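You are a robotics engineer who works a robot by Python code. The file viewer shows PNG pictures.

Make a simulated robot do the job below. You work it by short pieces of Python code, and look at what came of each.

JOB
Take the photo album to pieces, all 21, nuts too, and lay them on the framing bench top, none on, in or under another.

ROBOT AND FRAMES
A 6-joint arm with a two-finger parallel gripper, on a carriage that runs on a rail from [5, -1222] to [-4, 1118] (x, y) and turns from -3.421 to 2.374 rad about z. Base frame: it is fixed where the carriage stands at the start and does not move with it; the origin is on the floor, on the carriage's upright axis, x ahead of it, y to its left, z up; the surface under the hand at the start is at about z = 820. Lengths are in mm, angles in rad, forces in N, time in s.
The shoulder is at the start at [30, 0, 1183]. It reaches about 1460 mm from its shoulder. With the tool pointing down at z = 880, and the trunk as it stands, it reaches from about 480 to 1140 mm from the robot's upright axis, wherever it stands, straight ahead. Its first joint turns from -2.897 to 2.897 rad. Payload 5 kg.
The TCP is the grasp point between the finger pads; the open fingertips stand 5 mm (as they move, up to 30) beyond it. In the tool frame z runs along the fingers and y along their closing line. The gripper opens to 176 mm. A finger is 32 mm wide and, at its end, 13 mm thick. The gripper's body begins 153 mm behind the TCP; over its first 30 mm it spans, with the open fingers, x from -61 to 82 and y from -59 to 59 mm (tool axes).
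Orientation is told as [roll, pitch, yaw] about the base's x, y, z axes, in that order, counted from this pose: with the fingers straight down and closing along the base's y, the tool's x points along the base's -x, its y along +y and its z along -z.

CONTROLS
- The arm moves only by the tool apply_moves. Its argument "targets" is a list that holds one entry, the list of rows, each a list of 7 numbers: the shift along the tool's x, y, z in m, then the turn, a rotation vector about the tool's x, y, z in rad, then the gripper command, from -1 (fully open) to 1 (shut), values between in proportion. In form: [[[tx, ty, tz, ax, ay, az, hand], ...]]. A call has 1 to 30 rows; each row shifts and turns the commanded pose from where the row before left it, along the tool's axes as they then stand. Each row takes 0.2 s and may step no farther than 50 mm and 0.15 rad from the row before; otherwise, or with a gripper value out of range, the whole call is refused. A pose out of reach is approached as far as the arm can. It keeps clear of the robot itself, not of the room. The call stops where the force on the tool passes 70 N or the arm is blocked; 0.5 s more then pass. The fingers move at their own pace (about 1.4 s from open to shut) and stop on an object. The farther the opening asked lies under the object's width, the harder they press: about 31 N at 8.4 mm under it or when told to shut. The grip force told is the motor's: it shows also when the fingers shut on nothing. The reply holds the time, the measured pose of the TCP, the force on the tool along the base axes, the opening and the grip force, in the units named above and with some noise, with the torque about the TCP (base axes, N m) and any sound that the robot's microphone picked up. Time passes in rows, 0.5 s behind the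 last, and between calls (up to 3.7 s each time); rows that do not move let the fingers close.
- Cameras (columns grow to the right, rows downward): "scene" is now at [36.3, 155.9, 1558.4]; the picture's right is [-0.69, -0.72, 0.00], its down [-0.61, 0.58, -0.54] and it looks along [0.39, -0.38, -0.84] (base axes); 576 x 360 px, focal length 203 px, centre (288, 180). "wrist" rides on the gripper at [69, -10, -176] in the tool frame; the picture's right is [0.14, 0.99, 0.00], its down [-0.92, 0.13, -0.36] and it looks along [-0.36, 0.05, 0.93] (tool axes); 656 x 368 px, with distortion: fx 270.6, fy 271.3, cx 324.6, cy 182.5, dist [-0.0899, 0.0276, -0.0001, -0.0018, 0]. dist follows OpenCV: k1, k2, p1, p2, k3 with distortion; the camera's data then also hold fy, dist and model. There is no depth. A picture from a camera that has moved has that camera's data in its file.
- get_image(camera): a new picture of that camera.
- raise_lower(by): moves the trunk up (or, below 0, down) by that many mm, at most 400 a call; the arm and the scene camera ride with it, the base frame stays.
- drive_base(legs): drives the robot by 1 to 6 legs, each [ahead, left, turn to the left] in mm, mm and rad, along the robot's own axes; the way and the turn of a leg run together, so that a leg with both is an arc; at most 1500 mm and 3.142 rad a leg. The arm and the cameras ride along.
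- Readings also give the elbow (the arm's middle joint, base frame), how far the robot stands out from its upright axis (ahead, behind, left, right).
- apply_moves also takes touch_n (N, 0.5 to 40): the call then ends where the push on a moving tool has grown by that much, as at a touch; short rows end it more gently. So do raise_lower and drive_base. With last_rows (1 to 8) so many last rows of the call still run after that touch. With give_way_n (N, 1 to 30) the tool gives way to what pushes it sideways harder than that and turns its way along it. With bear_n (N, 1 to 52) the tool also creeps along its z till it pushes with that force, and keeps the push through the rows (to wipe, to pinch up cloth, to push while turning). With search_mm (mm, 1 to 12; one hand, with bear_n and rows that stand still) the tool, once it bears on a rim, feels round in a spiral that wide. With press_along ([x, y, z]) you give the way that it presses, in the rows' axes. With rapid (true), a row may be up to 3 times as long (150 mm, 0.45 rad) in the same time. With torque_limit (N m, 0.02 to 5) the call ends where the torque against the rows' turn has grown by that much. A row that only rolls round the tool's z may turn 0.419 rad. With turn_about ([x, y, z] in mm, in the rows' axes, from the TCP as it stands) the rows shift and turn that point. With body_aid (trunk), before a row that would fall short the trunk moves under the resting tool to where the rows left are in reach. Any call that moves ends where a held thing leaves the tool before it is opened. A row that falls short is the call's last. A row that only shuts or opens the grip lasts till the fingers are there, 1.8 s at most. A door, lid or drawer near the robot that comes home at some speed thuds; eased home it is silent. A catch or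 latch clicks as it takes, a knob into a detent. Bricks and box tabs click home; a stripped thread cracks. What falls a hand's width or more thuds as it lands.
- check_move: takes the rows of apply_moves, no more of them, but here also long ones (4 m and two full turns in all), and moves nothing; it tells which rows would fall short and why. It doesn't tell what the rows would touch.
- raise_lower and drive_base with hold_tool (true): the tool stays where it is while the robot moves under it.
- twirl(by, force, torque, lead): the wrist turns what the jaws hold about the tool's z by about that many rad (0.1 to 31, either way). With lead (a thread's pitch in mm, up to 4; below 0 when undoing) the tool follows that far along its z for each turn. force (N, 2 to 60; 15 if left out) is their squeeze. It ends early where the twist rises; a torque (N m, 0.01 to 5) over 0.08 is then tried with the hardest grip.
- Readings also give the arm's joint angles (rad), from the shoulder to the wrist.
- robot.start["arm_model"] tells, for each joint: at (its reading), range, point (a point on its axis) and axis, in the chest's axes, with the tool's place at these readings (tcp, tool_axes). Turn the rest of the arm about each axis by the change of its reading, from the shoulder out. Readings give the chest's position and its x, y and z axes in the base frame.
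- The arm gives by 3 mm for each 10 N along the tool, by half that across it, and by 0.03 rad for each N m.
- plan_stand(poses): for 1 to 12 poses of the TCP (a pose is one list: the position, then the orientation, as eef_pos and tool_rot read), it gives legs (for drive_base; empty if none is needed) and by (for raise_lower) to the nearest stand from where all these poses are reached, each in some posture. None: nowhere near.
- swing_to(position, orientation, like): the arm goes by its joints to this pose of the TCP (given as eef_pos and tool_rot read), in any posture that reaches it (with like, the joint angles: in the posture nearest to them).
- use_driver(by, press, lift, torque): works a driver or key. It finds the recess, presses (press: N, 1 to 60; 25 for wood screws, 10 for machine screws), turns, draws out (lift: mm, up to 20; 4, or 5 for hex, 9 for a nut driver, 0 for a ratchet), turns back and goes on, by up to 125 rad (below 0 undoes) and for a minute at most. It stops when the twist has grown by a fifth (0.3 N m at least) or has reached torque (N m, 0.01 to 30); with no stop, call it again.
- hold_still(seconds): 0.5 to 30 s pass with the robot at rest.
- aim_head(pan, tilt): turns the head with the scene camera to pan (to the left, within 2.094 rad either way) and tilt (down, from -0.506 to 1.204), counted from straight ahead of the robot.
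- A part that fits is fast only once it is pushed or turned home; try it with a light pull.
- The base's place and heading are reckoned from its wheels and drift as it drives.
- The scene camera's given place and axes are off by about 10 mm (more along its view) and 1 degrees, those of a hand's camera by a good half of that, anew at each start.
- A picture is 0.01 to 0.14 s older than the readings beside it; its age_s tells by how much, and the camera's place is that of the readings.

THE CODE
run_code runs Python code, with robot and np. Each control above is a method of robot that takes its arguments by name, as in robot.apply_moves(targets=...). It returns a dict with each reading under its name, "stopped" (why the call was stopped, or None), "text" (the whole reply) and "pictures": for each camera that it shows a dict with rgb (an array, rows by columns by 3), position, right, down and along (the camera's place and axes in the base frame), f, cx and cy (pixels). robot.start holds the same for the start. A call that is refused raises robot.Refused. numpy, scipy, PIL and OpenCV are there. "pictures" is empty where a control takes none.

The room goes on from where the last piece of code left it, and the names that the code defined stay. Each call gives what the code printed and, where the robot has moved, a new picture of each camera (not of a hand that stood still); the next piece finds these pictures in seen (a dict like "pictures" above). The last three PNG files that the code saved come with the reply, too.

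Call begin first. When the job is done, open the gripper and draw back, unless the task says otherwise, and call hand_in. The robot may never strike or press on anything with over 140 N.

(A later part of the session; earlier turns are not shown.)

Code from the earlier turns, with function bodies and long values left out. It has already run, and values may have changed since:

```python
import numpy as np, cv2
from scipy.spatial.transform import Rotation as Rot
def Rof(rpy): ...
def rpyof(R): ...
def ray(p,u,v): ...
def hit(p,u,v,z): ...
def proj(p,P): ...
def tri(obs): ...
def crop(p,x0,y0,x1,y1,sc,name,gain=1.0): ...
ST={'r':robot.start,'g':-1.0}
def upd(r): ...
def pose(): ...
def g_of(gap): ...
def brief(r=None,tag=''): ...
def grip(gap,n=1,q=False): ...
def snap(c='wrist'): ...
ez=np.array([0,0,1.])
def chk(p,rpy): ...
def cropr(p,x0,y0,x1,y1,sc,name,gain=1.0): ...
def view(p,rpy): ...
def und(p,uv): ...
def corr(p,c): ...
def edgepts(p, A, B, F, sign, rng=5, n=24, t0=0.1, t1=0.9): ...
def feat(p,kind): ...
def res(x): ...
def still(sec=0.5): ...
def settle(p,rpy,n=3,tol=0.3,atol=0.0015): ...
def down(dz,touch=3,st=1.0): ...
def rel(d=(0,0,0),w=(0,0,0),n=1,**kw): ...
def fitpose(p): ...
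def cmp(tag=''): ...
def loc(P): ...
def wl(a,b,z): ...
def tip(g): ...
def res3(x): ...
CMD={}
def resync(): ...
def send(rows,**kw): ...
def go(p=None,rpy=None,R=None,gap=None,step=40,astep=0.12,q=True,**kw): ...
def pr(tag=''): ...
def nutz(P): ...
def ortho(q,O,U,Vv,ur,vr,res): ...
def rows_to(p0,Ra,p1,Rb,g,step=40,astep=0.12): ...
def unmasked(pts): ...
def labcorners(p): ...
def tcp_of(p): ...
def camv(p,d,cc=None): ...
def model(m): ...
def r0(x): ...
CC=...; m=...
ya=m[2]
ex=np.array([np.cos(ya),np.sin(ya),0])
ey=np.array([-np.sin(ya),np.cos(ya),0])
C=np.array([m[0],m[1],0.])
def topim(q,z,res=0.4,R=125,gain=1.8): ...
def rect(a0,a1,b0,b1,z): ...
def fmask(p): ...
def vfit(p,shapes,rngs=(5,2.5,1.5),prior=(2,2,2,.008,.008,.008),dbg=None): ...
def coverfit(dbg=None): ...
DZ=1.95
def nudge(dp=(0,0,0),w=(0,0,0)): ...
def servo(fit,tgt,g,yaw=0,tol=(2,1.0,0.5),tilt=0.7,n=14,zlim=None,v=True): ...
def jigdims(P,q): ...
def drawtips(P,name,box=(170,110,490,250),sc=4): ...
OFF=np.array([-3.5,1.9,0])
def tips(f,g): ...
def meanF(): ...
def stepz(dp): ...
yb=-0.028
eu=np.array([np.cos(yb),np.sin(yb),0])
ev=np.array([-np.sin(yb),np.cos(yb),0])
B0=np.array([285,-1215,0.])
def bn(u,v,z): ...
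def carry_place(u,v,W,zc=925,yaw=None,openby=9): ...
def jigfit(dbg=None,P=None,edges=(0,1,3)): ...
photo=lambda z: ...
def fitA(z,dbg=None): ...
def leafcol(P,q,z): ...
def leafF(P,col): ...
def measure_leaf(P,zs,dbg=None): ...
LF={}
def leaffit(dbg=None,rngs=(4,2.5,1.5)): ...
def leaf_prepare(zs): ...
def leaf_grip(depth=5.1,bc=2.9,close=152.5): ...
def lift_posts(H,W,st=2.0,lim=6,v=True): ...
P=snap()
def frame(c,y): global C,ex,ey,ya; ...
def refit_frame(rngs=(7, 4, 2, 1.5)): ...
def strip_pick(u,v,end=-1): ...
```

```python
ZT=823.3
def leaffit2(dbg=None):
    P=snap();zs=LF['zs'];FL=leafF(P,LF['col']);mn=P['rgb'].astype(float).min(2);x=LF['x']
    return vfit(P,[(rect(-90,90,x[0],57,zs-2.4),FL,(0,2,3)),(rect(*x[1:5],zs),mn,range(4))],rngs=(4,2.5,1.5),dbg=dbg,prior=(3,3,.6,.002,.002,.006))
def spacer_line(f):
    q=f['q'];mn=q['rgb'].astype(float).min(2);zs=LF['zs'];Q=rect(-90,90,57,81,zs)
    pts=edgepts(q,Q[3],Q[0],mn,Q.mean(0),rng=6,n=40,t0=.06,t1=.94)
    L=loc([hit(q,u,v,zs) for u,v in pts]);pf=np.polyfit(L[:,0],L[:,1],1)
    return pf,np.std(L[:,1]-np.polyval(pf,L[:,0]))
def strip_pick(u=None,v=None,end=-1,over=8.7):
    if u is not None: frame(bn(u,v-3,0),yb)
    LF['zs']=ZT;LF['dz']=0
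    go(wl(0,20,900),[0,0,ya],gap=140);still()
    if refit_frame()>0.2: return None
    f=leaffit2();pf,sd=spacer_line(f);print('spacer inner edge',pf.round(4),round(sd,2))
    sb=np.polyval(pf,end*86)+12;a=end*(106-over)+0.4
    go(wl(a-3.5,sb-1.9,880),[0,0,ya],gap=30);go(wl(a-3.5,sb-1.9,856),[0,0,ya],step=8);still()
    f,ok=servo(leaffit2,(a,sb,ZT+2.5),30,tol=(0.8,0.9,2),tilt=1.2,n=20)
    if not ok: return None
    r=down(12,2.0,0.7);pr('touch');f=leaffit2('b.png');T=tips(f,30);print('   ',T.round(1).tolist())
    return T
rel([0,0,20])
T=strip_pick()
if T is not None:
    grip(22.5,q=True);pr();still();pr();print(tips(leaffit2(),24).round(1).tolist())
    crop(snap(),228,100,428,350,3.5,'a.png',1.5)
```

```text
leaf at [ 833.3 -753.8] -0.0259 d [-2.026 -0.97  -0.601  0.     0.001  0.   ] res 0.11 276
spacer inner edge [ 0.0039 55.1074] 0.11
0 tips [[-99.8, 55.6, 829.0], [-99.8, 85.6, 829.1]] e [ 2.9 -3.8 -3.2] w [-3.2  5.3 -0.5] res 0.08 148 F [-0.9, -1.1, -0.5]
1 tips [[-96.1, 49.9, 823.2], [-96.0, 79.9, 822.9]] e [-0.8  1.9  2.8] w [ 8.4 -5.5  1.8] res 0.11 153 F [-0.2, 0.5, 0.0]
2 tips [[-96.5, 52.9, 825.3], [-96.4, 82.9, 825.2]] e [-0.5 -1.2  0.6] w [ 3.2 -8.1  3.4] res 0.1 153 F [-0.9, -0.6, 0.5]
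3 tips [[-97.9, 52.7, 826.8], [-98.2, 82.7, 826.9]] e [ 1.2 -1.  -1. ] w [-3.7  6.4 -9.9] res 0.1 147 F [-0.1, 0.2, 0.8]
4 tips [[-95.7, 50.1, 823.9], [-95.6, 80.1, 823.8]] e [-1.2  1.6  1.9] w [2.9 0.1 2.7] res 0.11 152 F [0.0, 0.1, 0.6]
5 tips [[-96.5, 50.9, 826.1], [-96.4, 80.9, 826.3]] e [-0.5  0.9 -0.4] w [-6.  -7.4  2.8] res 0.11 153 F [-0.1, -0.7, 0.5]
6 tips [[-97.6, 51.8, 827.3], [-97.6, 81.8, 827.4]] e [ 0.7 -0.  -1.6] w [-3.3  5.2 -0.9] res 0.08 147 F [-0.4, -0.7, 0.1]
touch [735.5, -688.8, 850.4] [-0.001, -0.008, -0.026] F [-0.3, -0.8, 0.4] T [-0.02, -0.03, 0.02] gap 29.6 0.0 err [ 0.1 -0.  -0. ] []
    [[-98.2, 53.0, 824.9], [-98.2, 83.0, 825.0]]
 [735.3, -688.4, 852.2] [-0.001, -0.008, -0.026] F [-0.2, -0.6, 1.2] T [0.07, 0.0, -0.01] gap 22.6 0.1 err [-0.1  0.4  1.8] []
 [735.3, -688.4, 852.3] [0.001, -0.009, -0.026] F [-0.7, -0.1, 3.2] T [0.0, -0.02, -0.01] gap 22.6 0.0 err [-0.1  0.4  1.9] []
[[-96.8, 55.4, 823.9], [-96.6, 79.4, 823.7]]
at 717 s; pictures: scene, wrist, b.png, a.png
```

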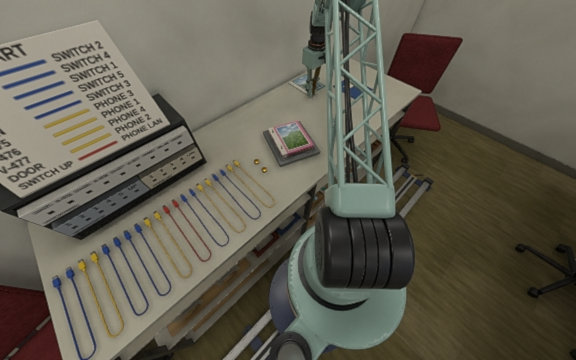

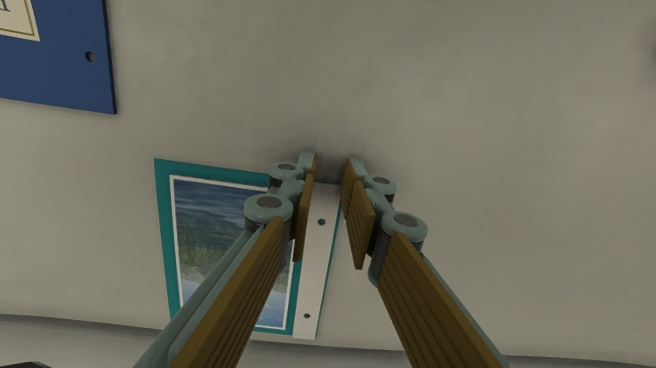

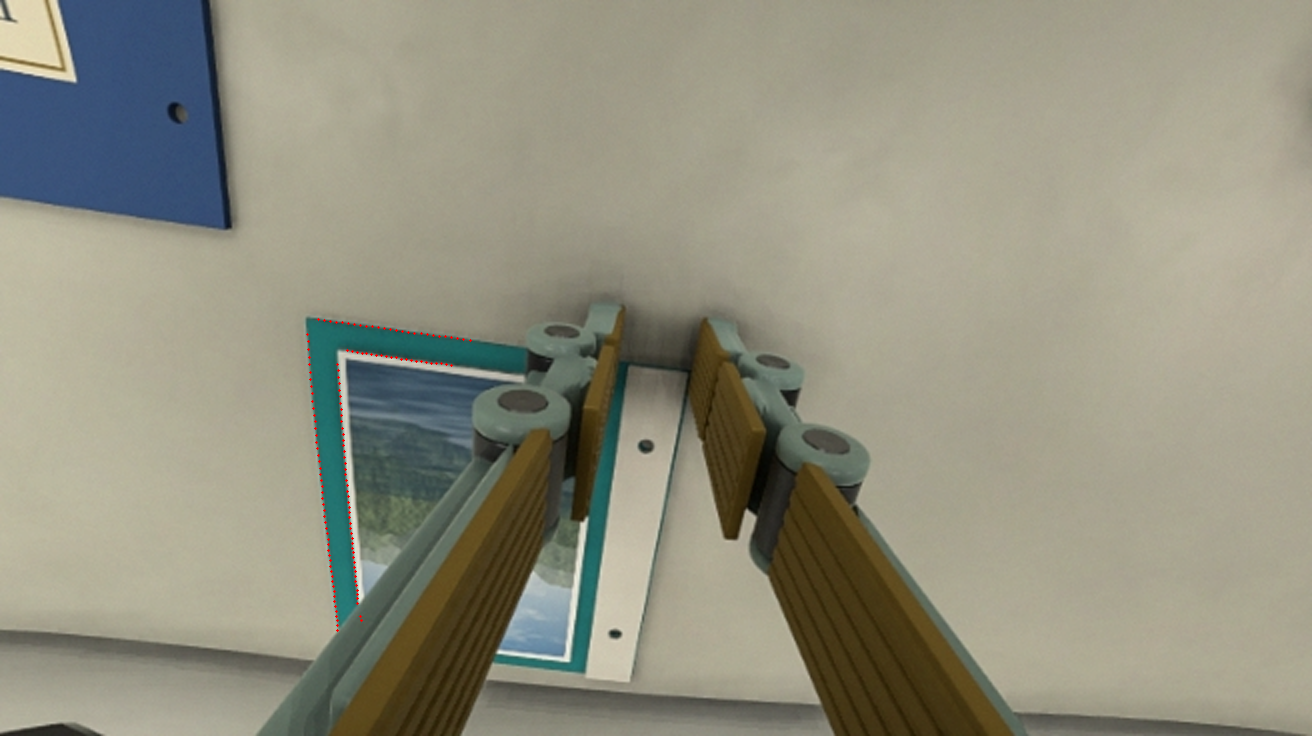

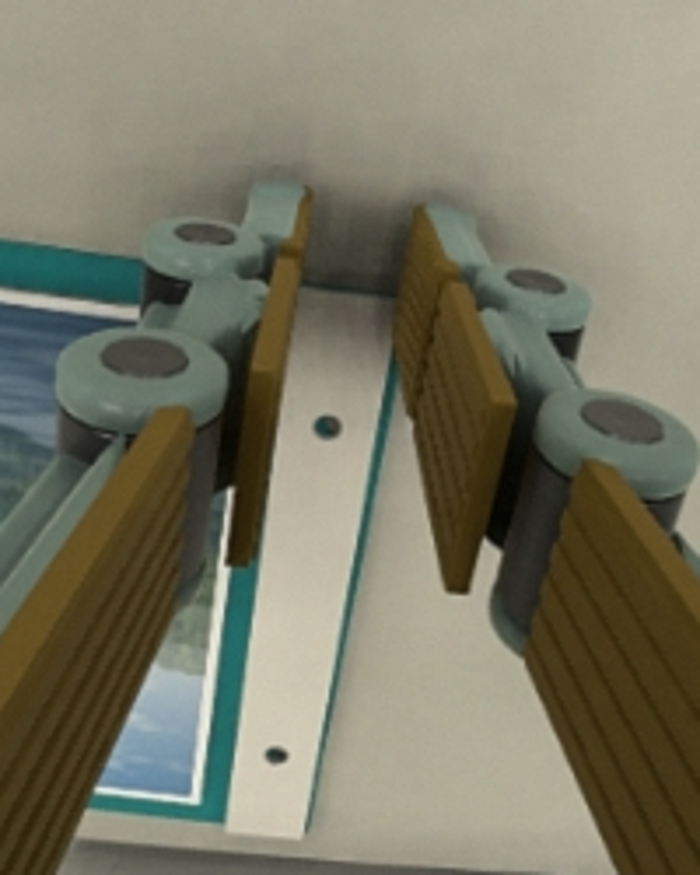

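```python
def press(Ft=2.5,maxd=10,st=0.8,fit=None,g=30):
    for i in range(int(maxd/st)):
        r=stepz([0,0,-st]);F=meanF()
        if fit: print('  ',r['eef_pos'],F.round(1),r['wrist_torque'],tips(fit(),g).round(1).tolist())
        if F[2]>=Ft: return True
    return False
stepz([0,0,4]);grip(30,q=True)
f=leaffit2();pf,sd=spacer_line(f);print(pf,sd)
f,ok=servo(leaffit2,(-97,65.5,ZT+2.0),30,tol=(0.8,0.9,2),tilt=1.2,n=20)
print(press(3,fit=leaffit2))
crop(snap(),228,100,428,350,3.5,'a.png',1.5)
```

```text
[ 0.01007809 57.22741177] 0.10685211434958966
0 tips [[-97.4, 53.5, 828.7], [-97.3, 83.5, 828.8]] e [ 0.3 -3.  -3.5] w [-1.1  4.1  0.6] res 0.1 149 F [0.0, -0.9, 0.5]
1 tips [[-96.9, 49.9, 825.2], [-96.9, 79.9, 825.3]] e [-0.1  0.6  0. ] w [-3.1  6.  -0.5] res 0.08 144 F [-0.8, 0.0, -0.8]
   [736.6, -691.5, 850.9] [ 0.2 -0.  -0.2] [0.01, -0.01, 0.02] [[-96.2, 49.2, 822.5], [-96.2, 79.2, 822.5]]
   [736.7, -690.2, 850.9] [-0.2 -0.6  1.6] [-0.03, -0.03, -0.04] [[-95.7, 49.6, 822.1], [-95.6, 79.6, 822.0]]
   [736.4, -690.6, 850.8] [1.  0.9 2.6] [-0.04, -0.03, 0.04] [[-95.9, 49.4, 821.9], [-95.8, 79.4, 821.9]]
   [736.4, -690.6, 850.8] [0.2 0.3 2.7] [-0.05, -0.03, 0.01] [[-95.8, 49.1, 821.1], [-95.8, 79.1, 820.9]]
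   [736.4, -690.6, 850.7] [-0.3  0.5  4.8] [0.0, -0.08, 0.04] [[-97.0, 50.5, 824.3], [-97.0, 80.5, 824.3]]
True
at 724 s; pictures: scene, wrist, a.png
```

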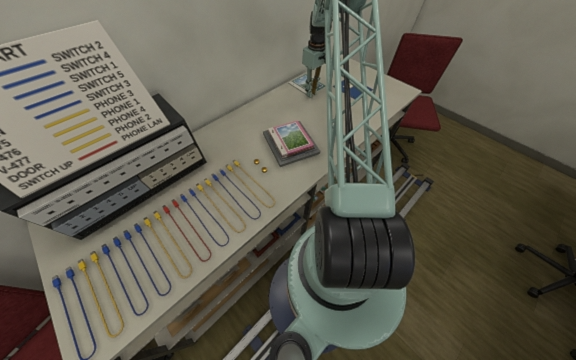

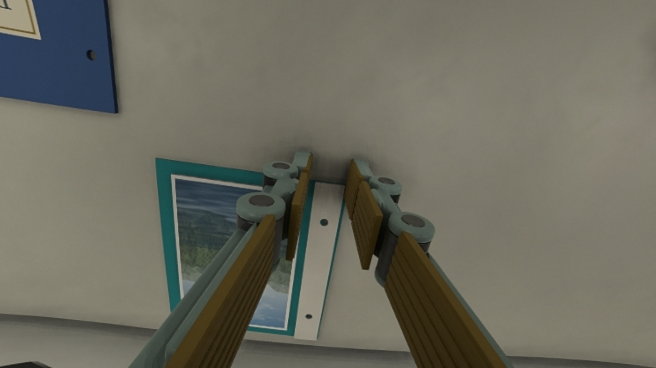

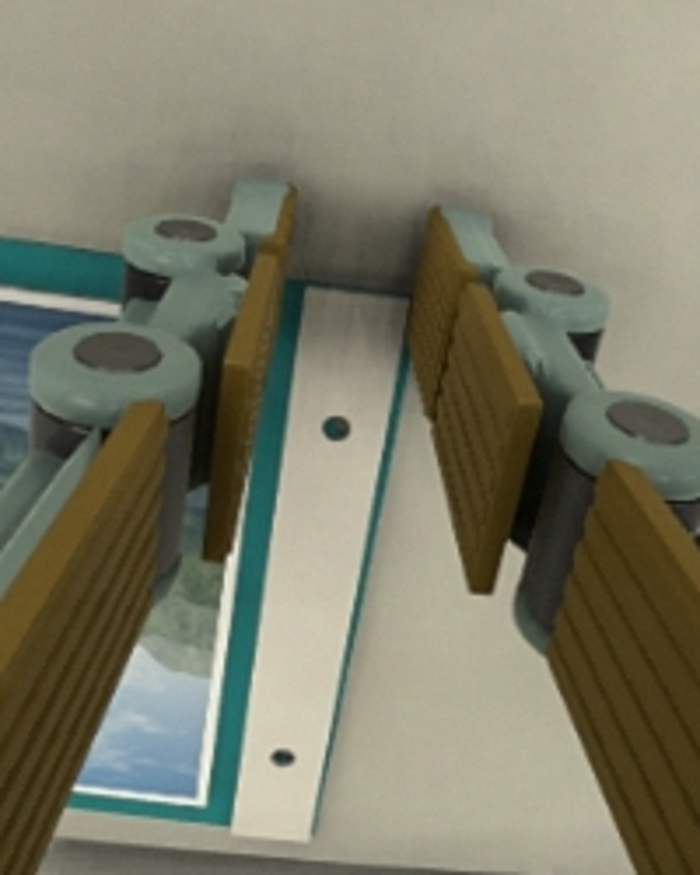

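```python
grip(22,q=True);pr();still();pr();print(meanF())
crop(snap(),228,100,428,350,3.5,'a.png',1.5)
```

```text
[736.1, -691.5, 851.5] [0.001, -0.013, -0.026] F [-1.1, -1.4, 7.7] T [0.08, -0.07, 0.0] gap 21.1 2.4 err [ 0.  -0.4  3.9] []
 [736.1, -691.5, 851.5] [0.001, -0.013, -0.026] F [-0.4, -1.1, 8.0] T [-0.02, -0.08, 0.03] gap 21.1 2.2 err [ 0.  -0.4  3.9] []
[-1.09 -1.29  7.82]
at 725 s; pictures: scene, wrist, a.png
```

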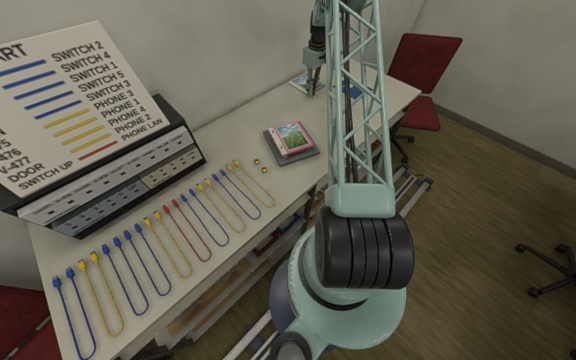

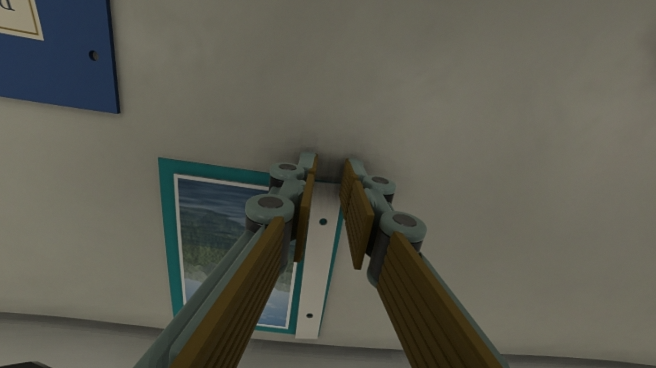

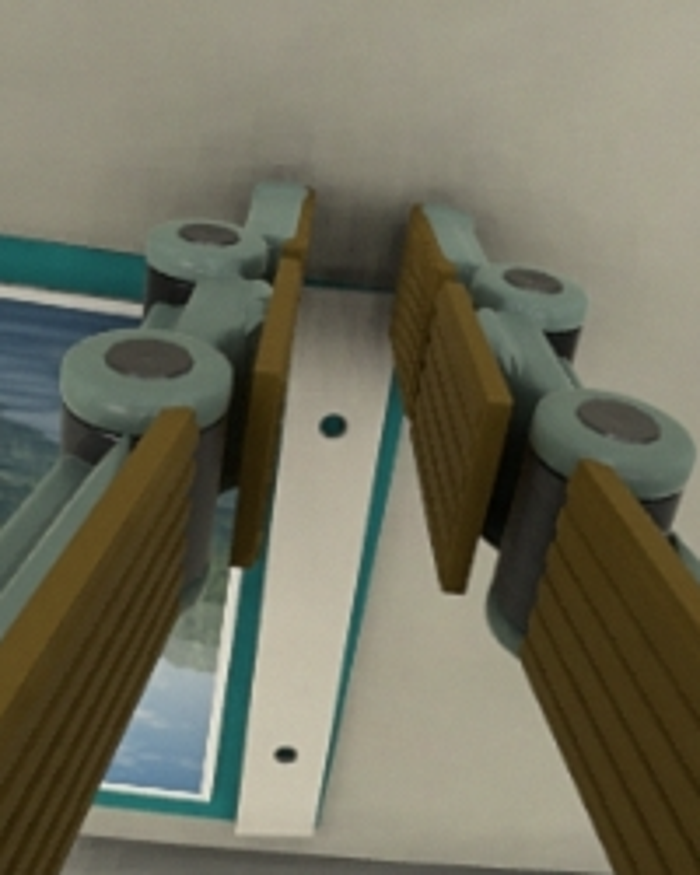

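```python
stepz([0,0,3]);stepz([0,0,6]);pr()
rel([0,0,40],n=2);resync()
LEAF1=(C.copy(),ya,dict(LF))
frame(bn(320,290,0),yb);ZC=823.6
def covshapes(P):
    return [(rect(-93.9,93.9,-80.95,80.95,ZC),feat(P,'blue'),range(4)),(rect(m[5],m[6],m[7],m[8],ZC+.2),feat(P,'label'),range(4))]
def covfit2(rngs=(4,2.5,1.5),prior=(3,3,3,.008,.008,.008)):
    P=snap();return vfit(P,covshapes(P),rngs=rngs,prior=prior)
go(wl(0,0,900),[0,0,ya],gap=146);go(wl(0,0,860),[0,0,ya]);still()
f=covfit2((7,4,2,1.5),(8,8,3,.004,.004,.03));d=f['d'];t,_=pose()
frame(t+Rot.from_rotvec([0,0,-d[5]]).as_matrix()@(C+ez*ZC-(t+d[:3])),ya-d[5]);print(d,f['res'],C,ya)
for g in [146,153,157,160,155,159]:
    go(wl(-3.5,-1.9,ZC+tip(g)+3),[0,0,ya],step=5);grip(g,q=True);g_=ST['r']['finger_gap']
    f,ok=servo(covfit2,(0,0,ZC+2.5),g_,tol=(3,0.6,1.5),tilt=0.6,v=False)
    press(3.5);f=covfit2();g_=ST['r']['finger_gap'];T=tips(f,g_)
    print(g,ok,'gap',g_,'overlap',(np.array([81+T[0,1],81-T[1,1]])).round(1),'depth',(ZC-T[:,2]).round(2),'F',meanF().round(1),ST['r']['wrist_torque'],'read z',round(ST['r']['eef_pos'][2]-tip(g_),1))
    stepz([0,0,7])
```

```text
[736.4, -690.4, 857.1] [0.0, -0.008, -0.025] F [0.0, -0.4, 0.0] T [-0.02, 0.0, 0.02] gap 22.4 0.1 err [0.3 0.6 0.4] []
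[0.32992652 2.02654721 1.80472858 0.00165589 0.01352877 0.01506668] 0.3690181517819019 [ 612.62907196 -936.08166669    0.        ] -0.043066680261348404
146 False gap 146.6 overlap [6.7 8.7] depth [-1.55 -0.13] F [-0.9  0.8  4.2] [0.31, -0.05, 0.08] read z 824.2
153 False gap 152.7 overlap [6.3 3.1] depth [ 2.63 -1.49] F [ 0.9 -0.4  3.9] [0.32, -0.02, -0.06] read z 822.9
157 False gap 158.0 overlap [2.5 1.5] depth [-2.25 -1.43] F [-1.1  0.1  3.9] [0.35, -0.06, 0.09] read z 824.6
160 False gap 159.8 overlap [1.8 0.4] depth [-1.14 -0.63] F [ 0.3 -0.1  3.8] [0.29, -0.07, 0.0] read z 824.7
155 False gap 155.1 overlap [4.4 2.5] depth [-3.13 -0.36] F [ 1.7 -0.1  4.1] [0.35, -0.06, -0.09] read z 826.0
159 False gap 159.0 overlap [ 4.5 -1.5] depth [-0.25  1.55] F [ 1.1 -0.3  3.9] [0.32, -0.02, -0.09] read z 824.9
at 821 s; pictures: scene, wrist
```

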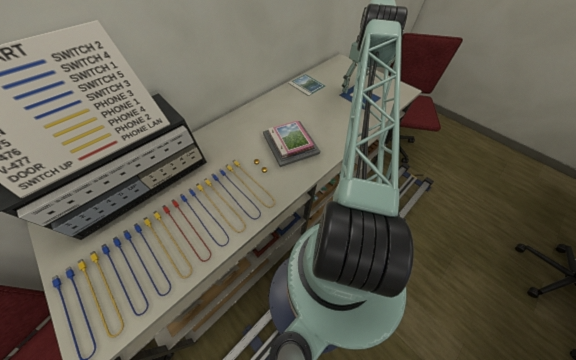

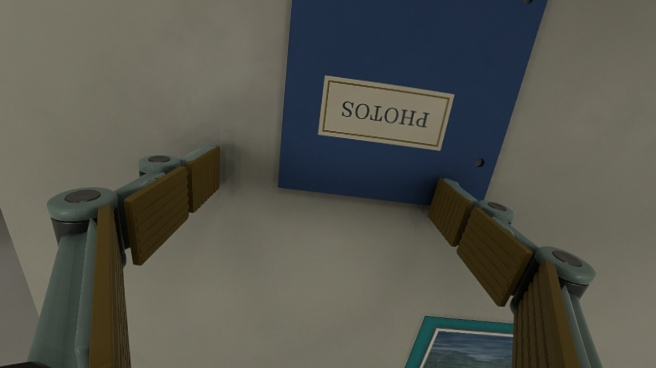

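```python
pr();print(CMD['p'])
rel([0,0,60],n=3);go(bn(320,290,960),[0,0,yb],gap=170);still();P=snap();q=corr(P,CC)
def bl(P): P=np.array(P)-B0;return np.stack([P@eu,P@ev],-1)
mk=((P['rgb'][...,2].astype(int)-P['rgb'][...,0])>15).astype(np.uint8)
cs,_=cv2.findContours(mk,cv2.RETR_EXTERNAL,cv2.CHAIN_APPROX_NONE);c=max(cs,key=cv2.contourArea)
pts=bl([hit(q,u,v,823.6) for u,v in c[::3,0]]);print(cv2.minAreaRect(pts.astype(np.float32)))
```

```text
[611.9, -936.5, 842.1] [-0.023, 0.021, -0.037] F [0.8, 0.3, -0.3] T [0.0, -0.01, -0.02] gap 158.0 0.1 err [-0.3 -0.2 -0.1] []
[ 612.17363157 -936.31634332  842.19715751]
((240.81796264648438, 329.6025695800781), (178.10816955566406, 161.4496612548828), 1.0164899826049805)
at 823 s; pictures: scene, wrist
```

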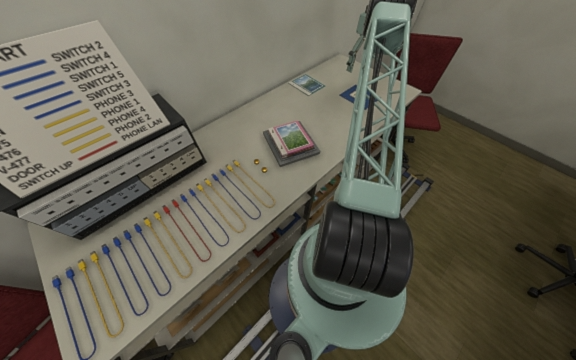

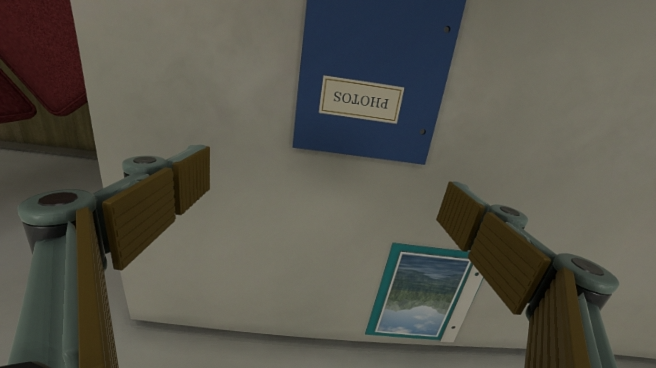

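```python
def servo(fit,tgt,g,yaw=0,tol=(2,1.0,0.5),tilt=0.7,n=14,v=True,resmax=0.17):
    tgt=np.array(tgt,float)
    for i in range(n):
        f=fit();T=tips(f,g);e=tgt-T.mean(0)
        w=Rot.from_matrix(Rof([0,0,ya+yaw])@f['R'].T).as_rotvec();wa,wb,wz=w@ex,w@ey,w[2]
        ok=(abs(e)<=tol).all() and abs(wa)*155<=tilt and abs(wb)<0.008 and abs(wz)<0.008
        if v or f['res']>resmax: print(i,'tips',T.round(1).tolist(),'e',e.round(1),'w',(np.array([wa,wb,wz])*1000).round(1),'res',round(f['res'],2),f['n'],'F',ST['r']['force'])
        if f['res']>resmax or abs(e).max()>9: print('BAD FIT');return f,False
        if ok: return f,True
        dp=(e[0]*ex+e[1]*ey+e[2]*ez)
        dp=np.clip(dp,-6,6)*(0.7 if i==0 else 0.45)
        nudge(dp,np.clip(w,-.02,.02)*0.6)
    return f,False
def blobrect(P,mk,z):
    q=corr(P,CC);cs,_=cv2.findContours(mk.astype(np.uint8),cv2.RETR_EXTERNAL,cv2.CHAIN_APPROX_NONE);c=max(cs,key=cv2.contourArea)
    pts=np.array([hit(q,u,v,z)[:2] for u,v in c[::2,0]]);(cx,cy),(w,h),an=cv2.minAreaRect(pts.astype(np.float32))
    an=np.radians(an)
    if w<h: w,h=h,w;an+=np.pi/2
    an=(an+np.pi/2)%np.pi-np.pi/2
    return np.array([cx,cy]),w,h,an
go(bn(236,330,900),[0,0,yb],gap=146);still();P=snap()
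c,w,h,an=blobrect(P,(P['rgb'][...,2].astype(int)-P['rgb'][...,0])>15,ZC);print(c,w,h,an)
frame(c,an)
go(wl(-3.5,-1.9,860),[0,0,ya]);still();P=snap()
f=vfit(P,covshapes(P),rngs=(4,2.5,1.5),prior=(3,3,3,.008,.008,.008),dbg='a.png');print(f['d'],f['res'],f['n'],m)
```

```text
[ 530.7175293  -893.21740723] 188.34742736816406 162.13438415527344 -0.008793225287223372
[ 0.58465626 -1.18303236  0.33451294  0.00111968 -0.00050591  0.00209528] 0.0986445243324781 279 [ 537.22950931 -327.01977606   -0.34997419  187.7931358   161.89755517    9.95575743   50.28529904  -55.26116262   35.15333952]
at 826 s; pictures: scene, wrist, a.png
```

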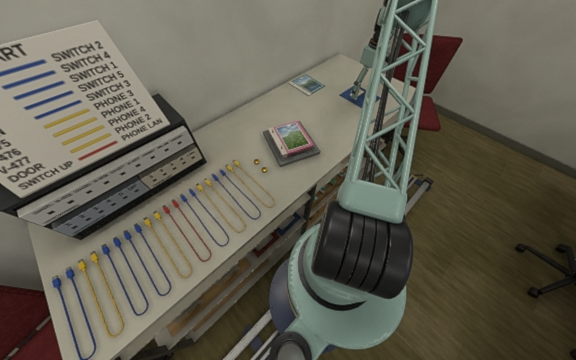

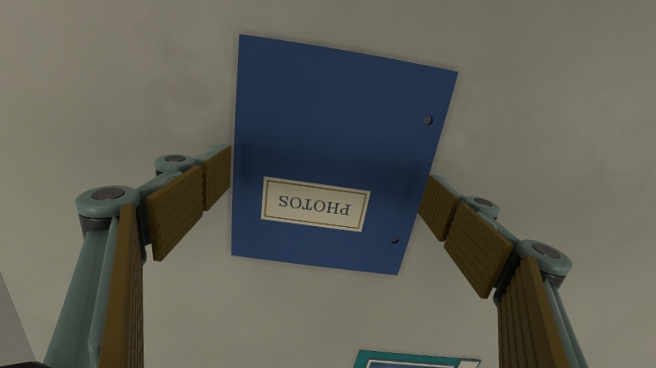

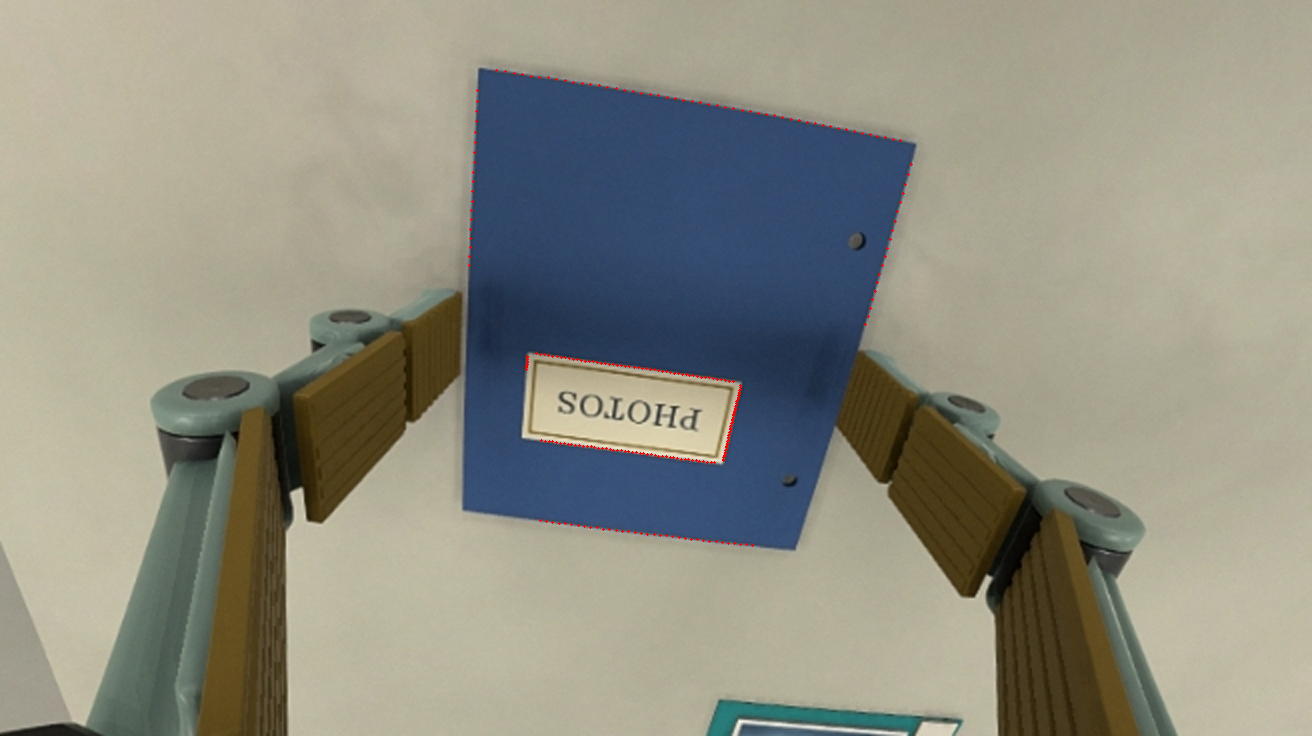

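```python
for g in [146,153,156,158,160]:
    grip(g,q=True);g_=ST['r']['finger_gap'];go(wl(-3.5,-1.9,ZC+tip(g)+3),[0,0,ya],step=5)
    f,ok=servo(covfit2,(0,0,ZC+3.5),g_,tol=(3,0.6,1.5),tilt=0.7,v=False,n=10)
    if f['res']>0.17: break
    press(3.5);f=covfit2();g_=ST['r']['finger_gap'];T=tips(f,g_)
    print(g,ok,'gap',g_,'overlap',(np.array([81+T[0,1],81-T[1,1]])).round(1),'depth',(ZC-T[:,2]).round(2),'F',meanF().round(1),ST['r']['wrist_torque'],'read z',round(ST['r']['eef_pos'][2]-tip(g_),1),round(f['res'],2))
    stepz([0,0,8])
```

```text
146 True gap 145.5 overlap [7.6 8.9] depth [ 0.03 -0.23] F [-0.4  0.7  4.4] [-0.04, 0.02, -0.06] read z 823.8 0.1
153 True gap 152.7 overlap [4.1 5.2] depth [0.47 0.07] F [-1.4  0.5  4.4] [0.03, 0.02, 0.0] read z 822.8 0.1
156 True gap 155.9 overlap [3.2 2.9] depth [0.43 0.14] F [-1.6  0.8  5. ] [0.0, 0.05, 0.0] read z 823.7 0.1
158 True gap 158.5 overlap [2.1 1.4] depth [0.44 0.25] F [0.1 0.  4.6] [-0.06, 0.0, 0.02] read z 823.4 0.1
160 True gap 160.6 overlap [0.5 0.9] depth [1.07 0.6 ] F [ 0.3 -0.3  4.8] [0.02, 0.02, -0.01] read z 822.3 0.1
at 876 s; pictures: scene, wrist
```

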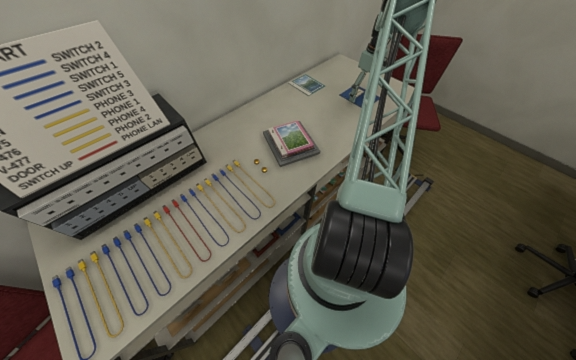

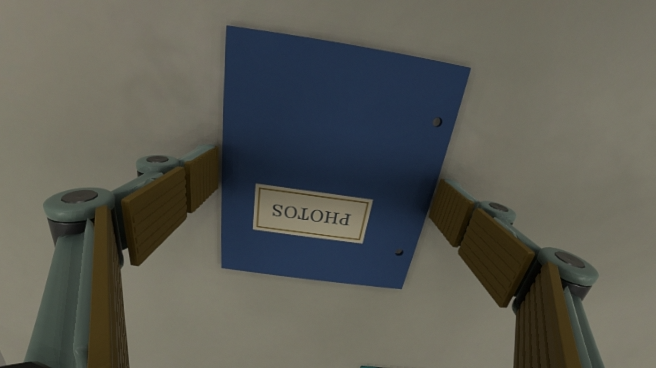

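```python
grip(170,q=True);go(wl(-3.5,-1.9,ZC-3+tip(162)-DZ+2),[0,0,ya],step=3,touch_n=4)
f,ok=servo(covfit2,(0,0,ZC-3.5),162,tol=(2,1.0,0.45),tilt=0.7,n=20,v=False);print(ok,tips(f,162).round(1))
if ok:
    grip(158,q=True);pr();f=covfit2();print((ZC-tips(f,ST['r']['finger_gap'])[:,2]).round(2))
    r=rel([0,0,10],n=8);still(1);pr(r['stopped']);print(meanF())
    if ST['r']['finger_force']>7 and ST['r']['finger_gap']>161: print(carry_place(112,660,162,zc=880))
```

```text
True [[ -0.5 -81.9 819.8]
 [ -0.6  80.1 820. ]]
 [528.3, -895.5, 832.0] [-0.005, -0.007, -0.01] F [0.0, -0.6, 0.9] T [-0.13, -0.12, -0.04] gap 162.2 12.2 err [-0.7 -1.2  1. ] []
[2.61 3.59]
None [528.3, -892.8, 839.6] [-0.002, 0.0, -0.009] F [-0.8, 0.2, -1.4] T [0.0, 0.0, 0.02] gap 162.2 11.9 err [-0.7  1.3 -1.2] []
[-0.05 -0.01 -0.83]
over [414.7, -557.6, 842.1] [0.002, -0.007, -0.026] F [-0.3, 0.0, -0.5] T [-0.03, 0.04, -0.01] gap 162.2 12.0 err [-0.6  0.7 -2.3] []
down stopped in row 12: the force on the tool [415.1, -557.2, 832.0] [0.001, -0.007, -0.026] F [1.0, -0.2, -0.7] T [0.01, -0.01, -0.01] gap 162.2 12.0 err [-0.2  1.1 -0. ] []
open [415.1, -557.3, 832.0] [0.001, -0.007, -0.026] F [0.0, -0.3, 0.4] T [-0.02, 0.01, -0.03] gap 170.4 0.1 err [-0.2  1.  -0. ] []
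True
at 894 s; pictures: scene, wrist
```

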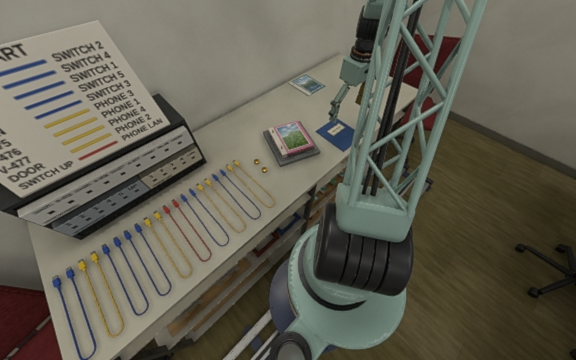

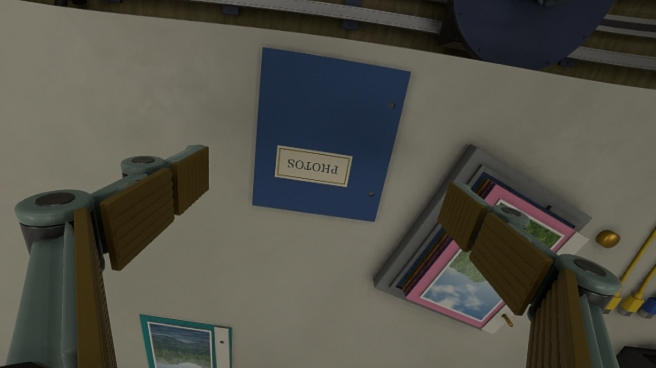

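```python
def leaffit2(dbg=None,contact=False):
    P=snap();zs=LF['zs'];FL=leafF(P,LF['col']);mn=P['rgb'].astype(float).min(2);x=LF['x']
    if contact:
        t,R=tcp_of(P);ztip=(t+R@(OFF+[-14,-15,tip(ST['r']['finger_gap'])-DZ]))[2]
        P=dict(P);P['position']=np.array(P['position'])+ez*(zs-2.4-ztip)
    return vfit(P,[(rect(-90,90,x[0],57,zs-2.4),FL,(0,2,3)),(rect(*x[1:5],zs),mn,range(4))],rngs=(5,2.5,1.5),dbg=dbg,prior=(3,3,.02,.0002,.0002,.004))
def strip_pick(u=None,v=None,end=-1,over=7.0):
    if u is not None: frame(bn(u,v-3,0),yb)
    LF['zs']=ZT;LF['dz']=0
    go(wl(0,10,900),[0,0,ya],gap=150);still()
    if refit_frame()>0.17:
        if refit_frame()>0.17: return None
    LF['dz']=0;f=leaffit();pf,sd=spacer_line(f);print('spacer inner edge',pf.round(4),round(sd,2))
    sb=np.polyval(pf,end*86)+12;a=end*(106-over)+0.4
    go(wl(a-3.5,sb-1.9,880),[0,0,ya],gap=31);go(wl(a-3.5,sb-1.9,857),[0,0,ya],step=8);still()
    f,ok=servo(leaffit2,(a,sb,ZT+3.5),31,tol=(0.9,1.0,2),tilt=1.2,n=20,v=False,resmax=0.3)
    print(ok,tips(f,31).round(1).tolist(),round(f['res'],2))
    if not ok: return None
    press(2.5);pr('touch');f=leaffit2('b.png',True);T=tips(f,31);print('   ',T.round(1).tolist(),'overlap',round(T[0,0]+106,1),round(f['res'],2))
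    return T
frame(LEAF1[0],LEAF1[1]);LF.update(LEAF1[2])
T=strip_pick()
crop(snap(),228,100,428,350,3.5,'a.png',1.5)
```

```text
leaf at [ 831.4 -753.3] -0.0279 d [ 1.893 -0.481 -0.009  0.001  0.002  0.002] res 0.11 306
spacer inner edge [ 0.0208 53.4552] 0.1
True [[-98.7, 48.3, 825.7], [-98.6, 79.3, 825.8]] 0.2
touch [734.5, -689.2, 849.9] [-0.006, -0.001, -0.034] F [0.3, -0.3, 4.9] T [0.06, -0.15, 0.03] gap 30.5 0.0 err [0.4 0.3 1.3] []
    [[-98.7, 47.9, 820.9], [-98.7, 78.9, 820.8]] overlap 7.3 0.11
at 911 s; pictures: scene, wrist, b.png, a.png
```

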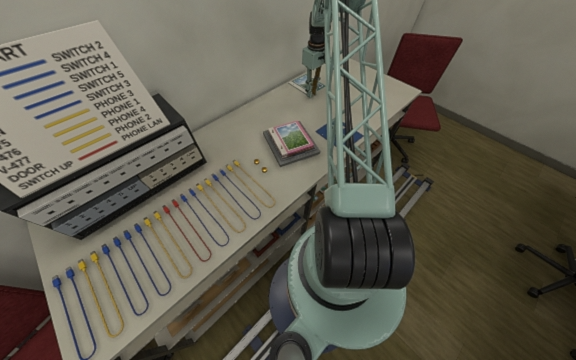

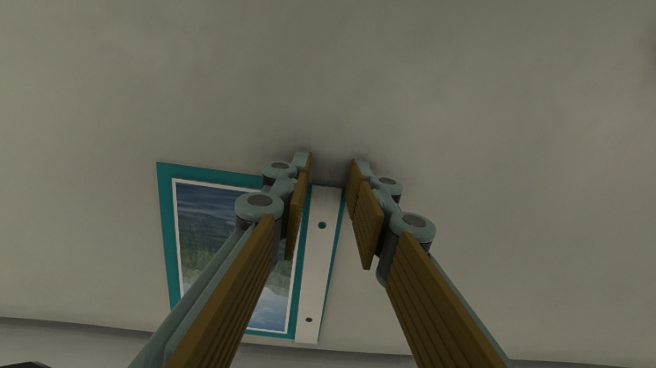

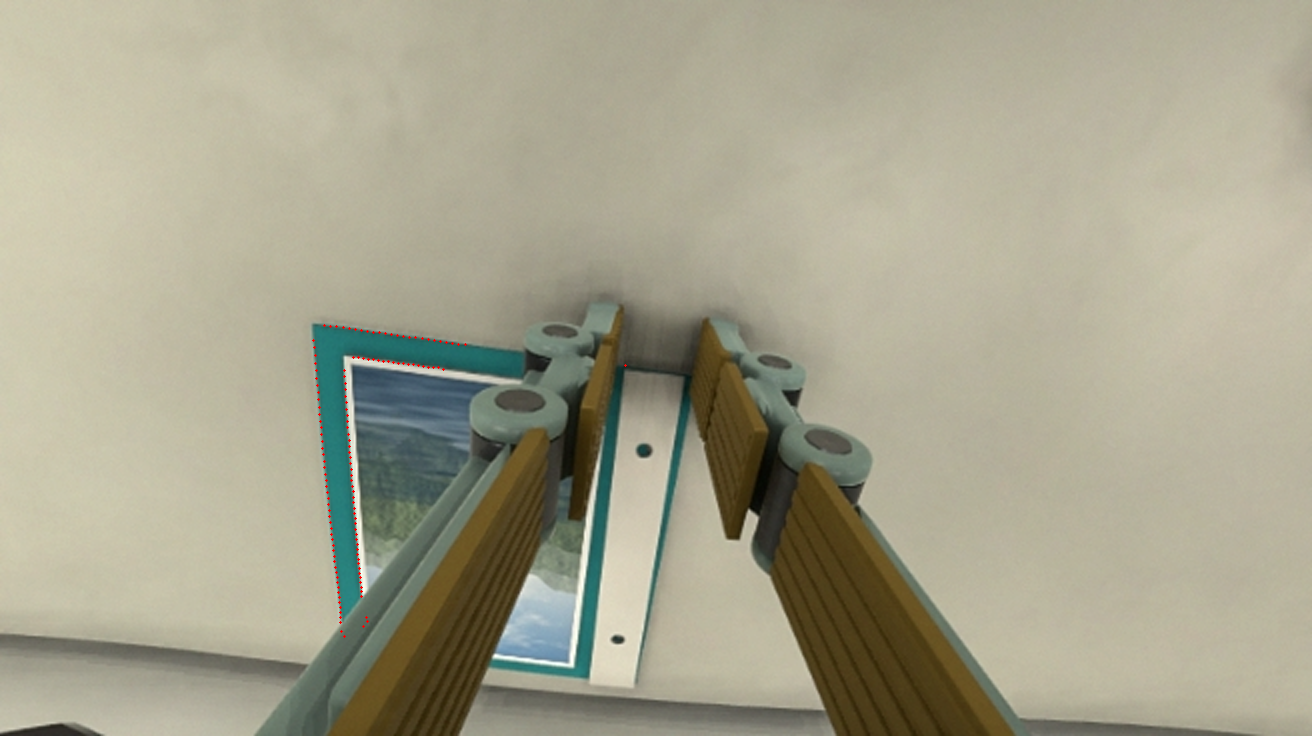

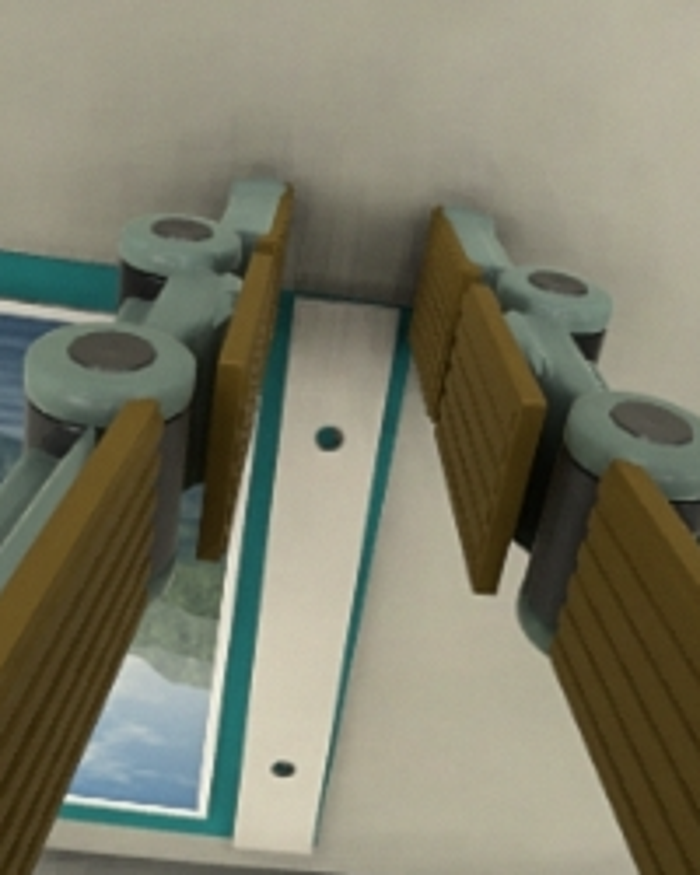

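```python
grip(21.5,q=True);pr();still();pr();print(meanF())
crop(snap(),228,100,428,350,3.5,'a.png',1.5)
```

```text
[734.1, -689.9, 851.0] [-0.004, -0.006, -0.033] F [-0.9, 0.0, 7.5] T [0.03, -0.07, 0.03] gap 20.3 0.1 err [-0.  -0.4  2.4] []
 [734.1, -689.9, 851.0] [-0.004, -0.006, -0.033] F [-0.9, 0.8, 9.6] T [0.03, -0.05, 0.02] gap 20.3 0.0 err [-0.  -0.4  2.4] []
[-0.94 -0.17  7.34]
at 917 s; pictures: scene, wrist, a.png
```

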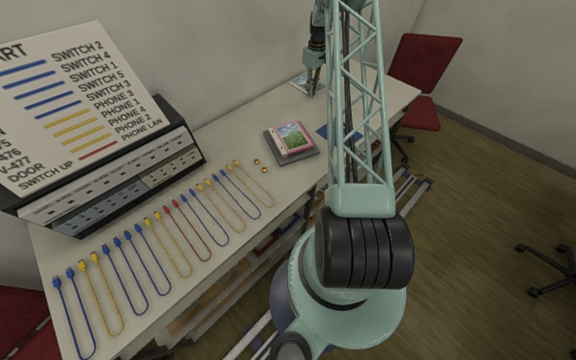

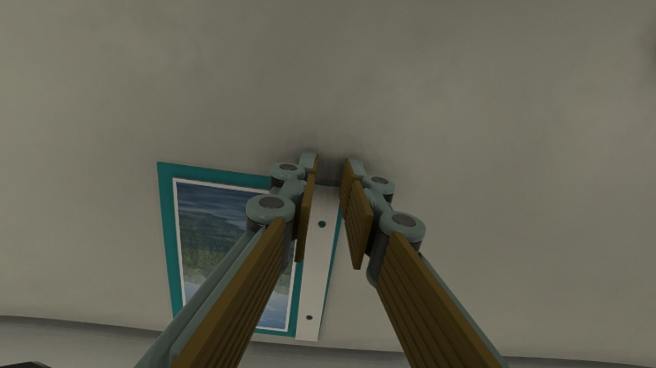

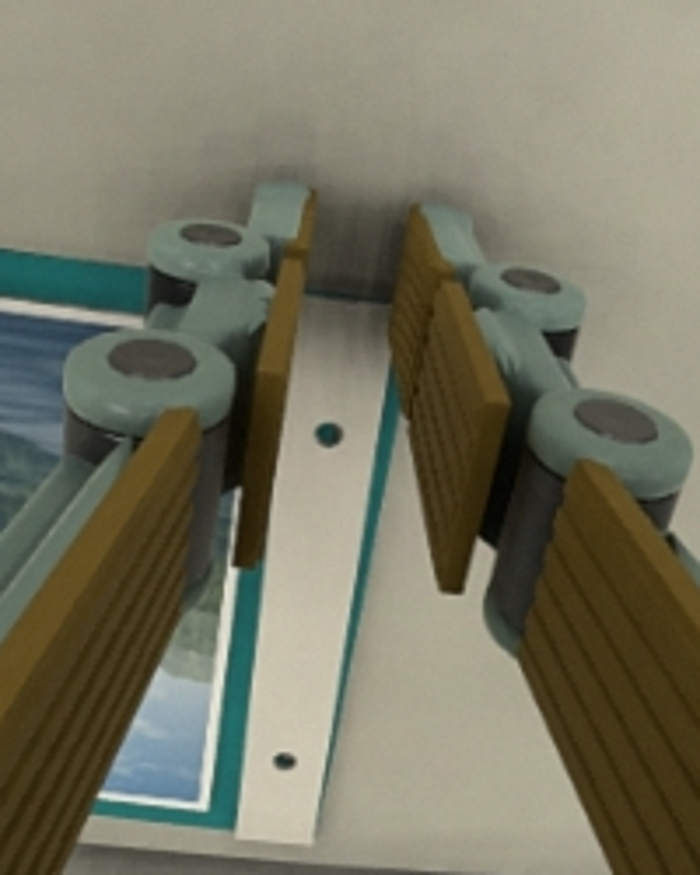

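```python
stepz([0,0,3]);stepz([0,0,8]);rel([0,0,20]);resync()
go(wl(-3.5,44,872),[0,0,ya],gap=18);go(wl(-3.5,44,858),[0,0,ya],step=6);still()
f,ok=servo(leaffit2,(0,46.5,ZT+4),18,tol=(3,1.0,2),tilt=0.8,n=12,v=False,resmax=0.3);print(ok,tips(f,18).round(1).tolist(),f['res'])
if ok:
    press(4);pr('press');crop(snap(),150,30,480,330,3,'a.png',1.5)
    grip(31,q=True);pr();still();pr('spread')
    stepz([0,0,4]);stepz([0,0,8]);pr()
    crop(snap(),150,30,480,330,3,'b.png',1.5)
```

```text
True [[-1.7, 38.2, 827.3], [-1.8, 56.2, 827.4]] 0.20452515184060643
press [830.8, -709.1, 852.0] [0.001, 0.002, -0.027] F [-1.0, -0.3, 5.1] T [-0.06, -0.04, -0.02] gap 17.3 0.0 err [ 0.3 -0.1  1.3] []
 [830.4, -709.7, 852.2] [0.001, 0.002, -0.027] F [1.2, 0.8, 1.7] T [-0.02, 0.01, 0.0] gap 30.3 0.2 err [-0.1 -0.7  1.5] []
spread [830.4, -709.8, 852.2] [0.001, 0.002, -0.027] F [-0.6, -0.2, 2.5] T [-0.03, -0.02, 0.01] gap 30.3 0.0 err [-0.1 -0.8  1.5] []
 [830.5, -710.4, 862.1] [0.002, 0.002, -0.027] F [-1.1, 0.8, -0.2] T [0.0, -0.01, -0.03] gap 30.7 0.0 err [-0.  -1.2 -0.4] []
at 935 s; pictures: scene, wrist, a.png, b.png
```

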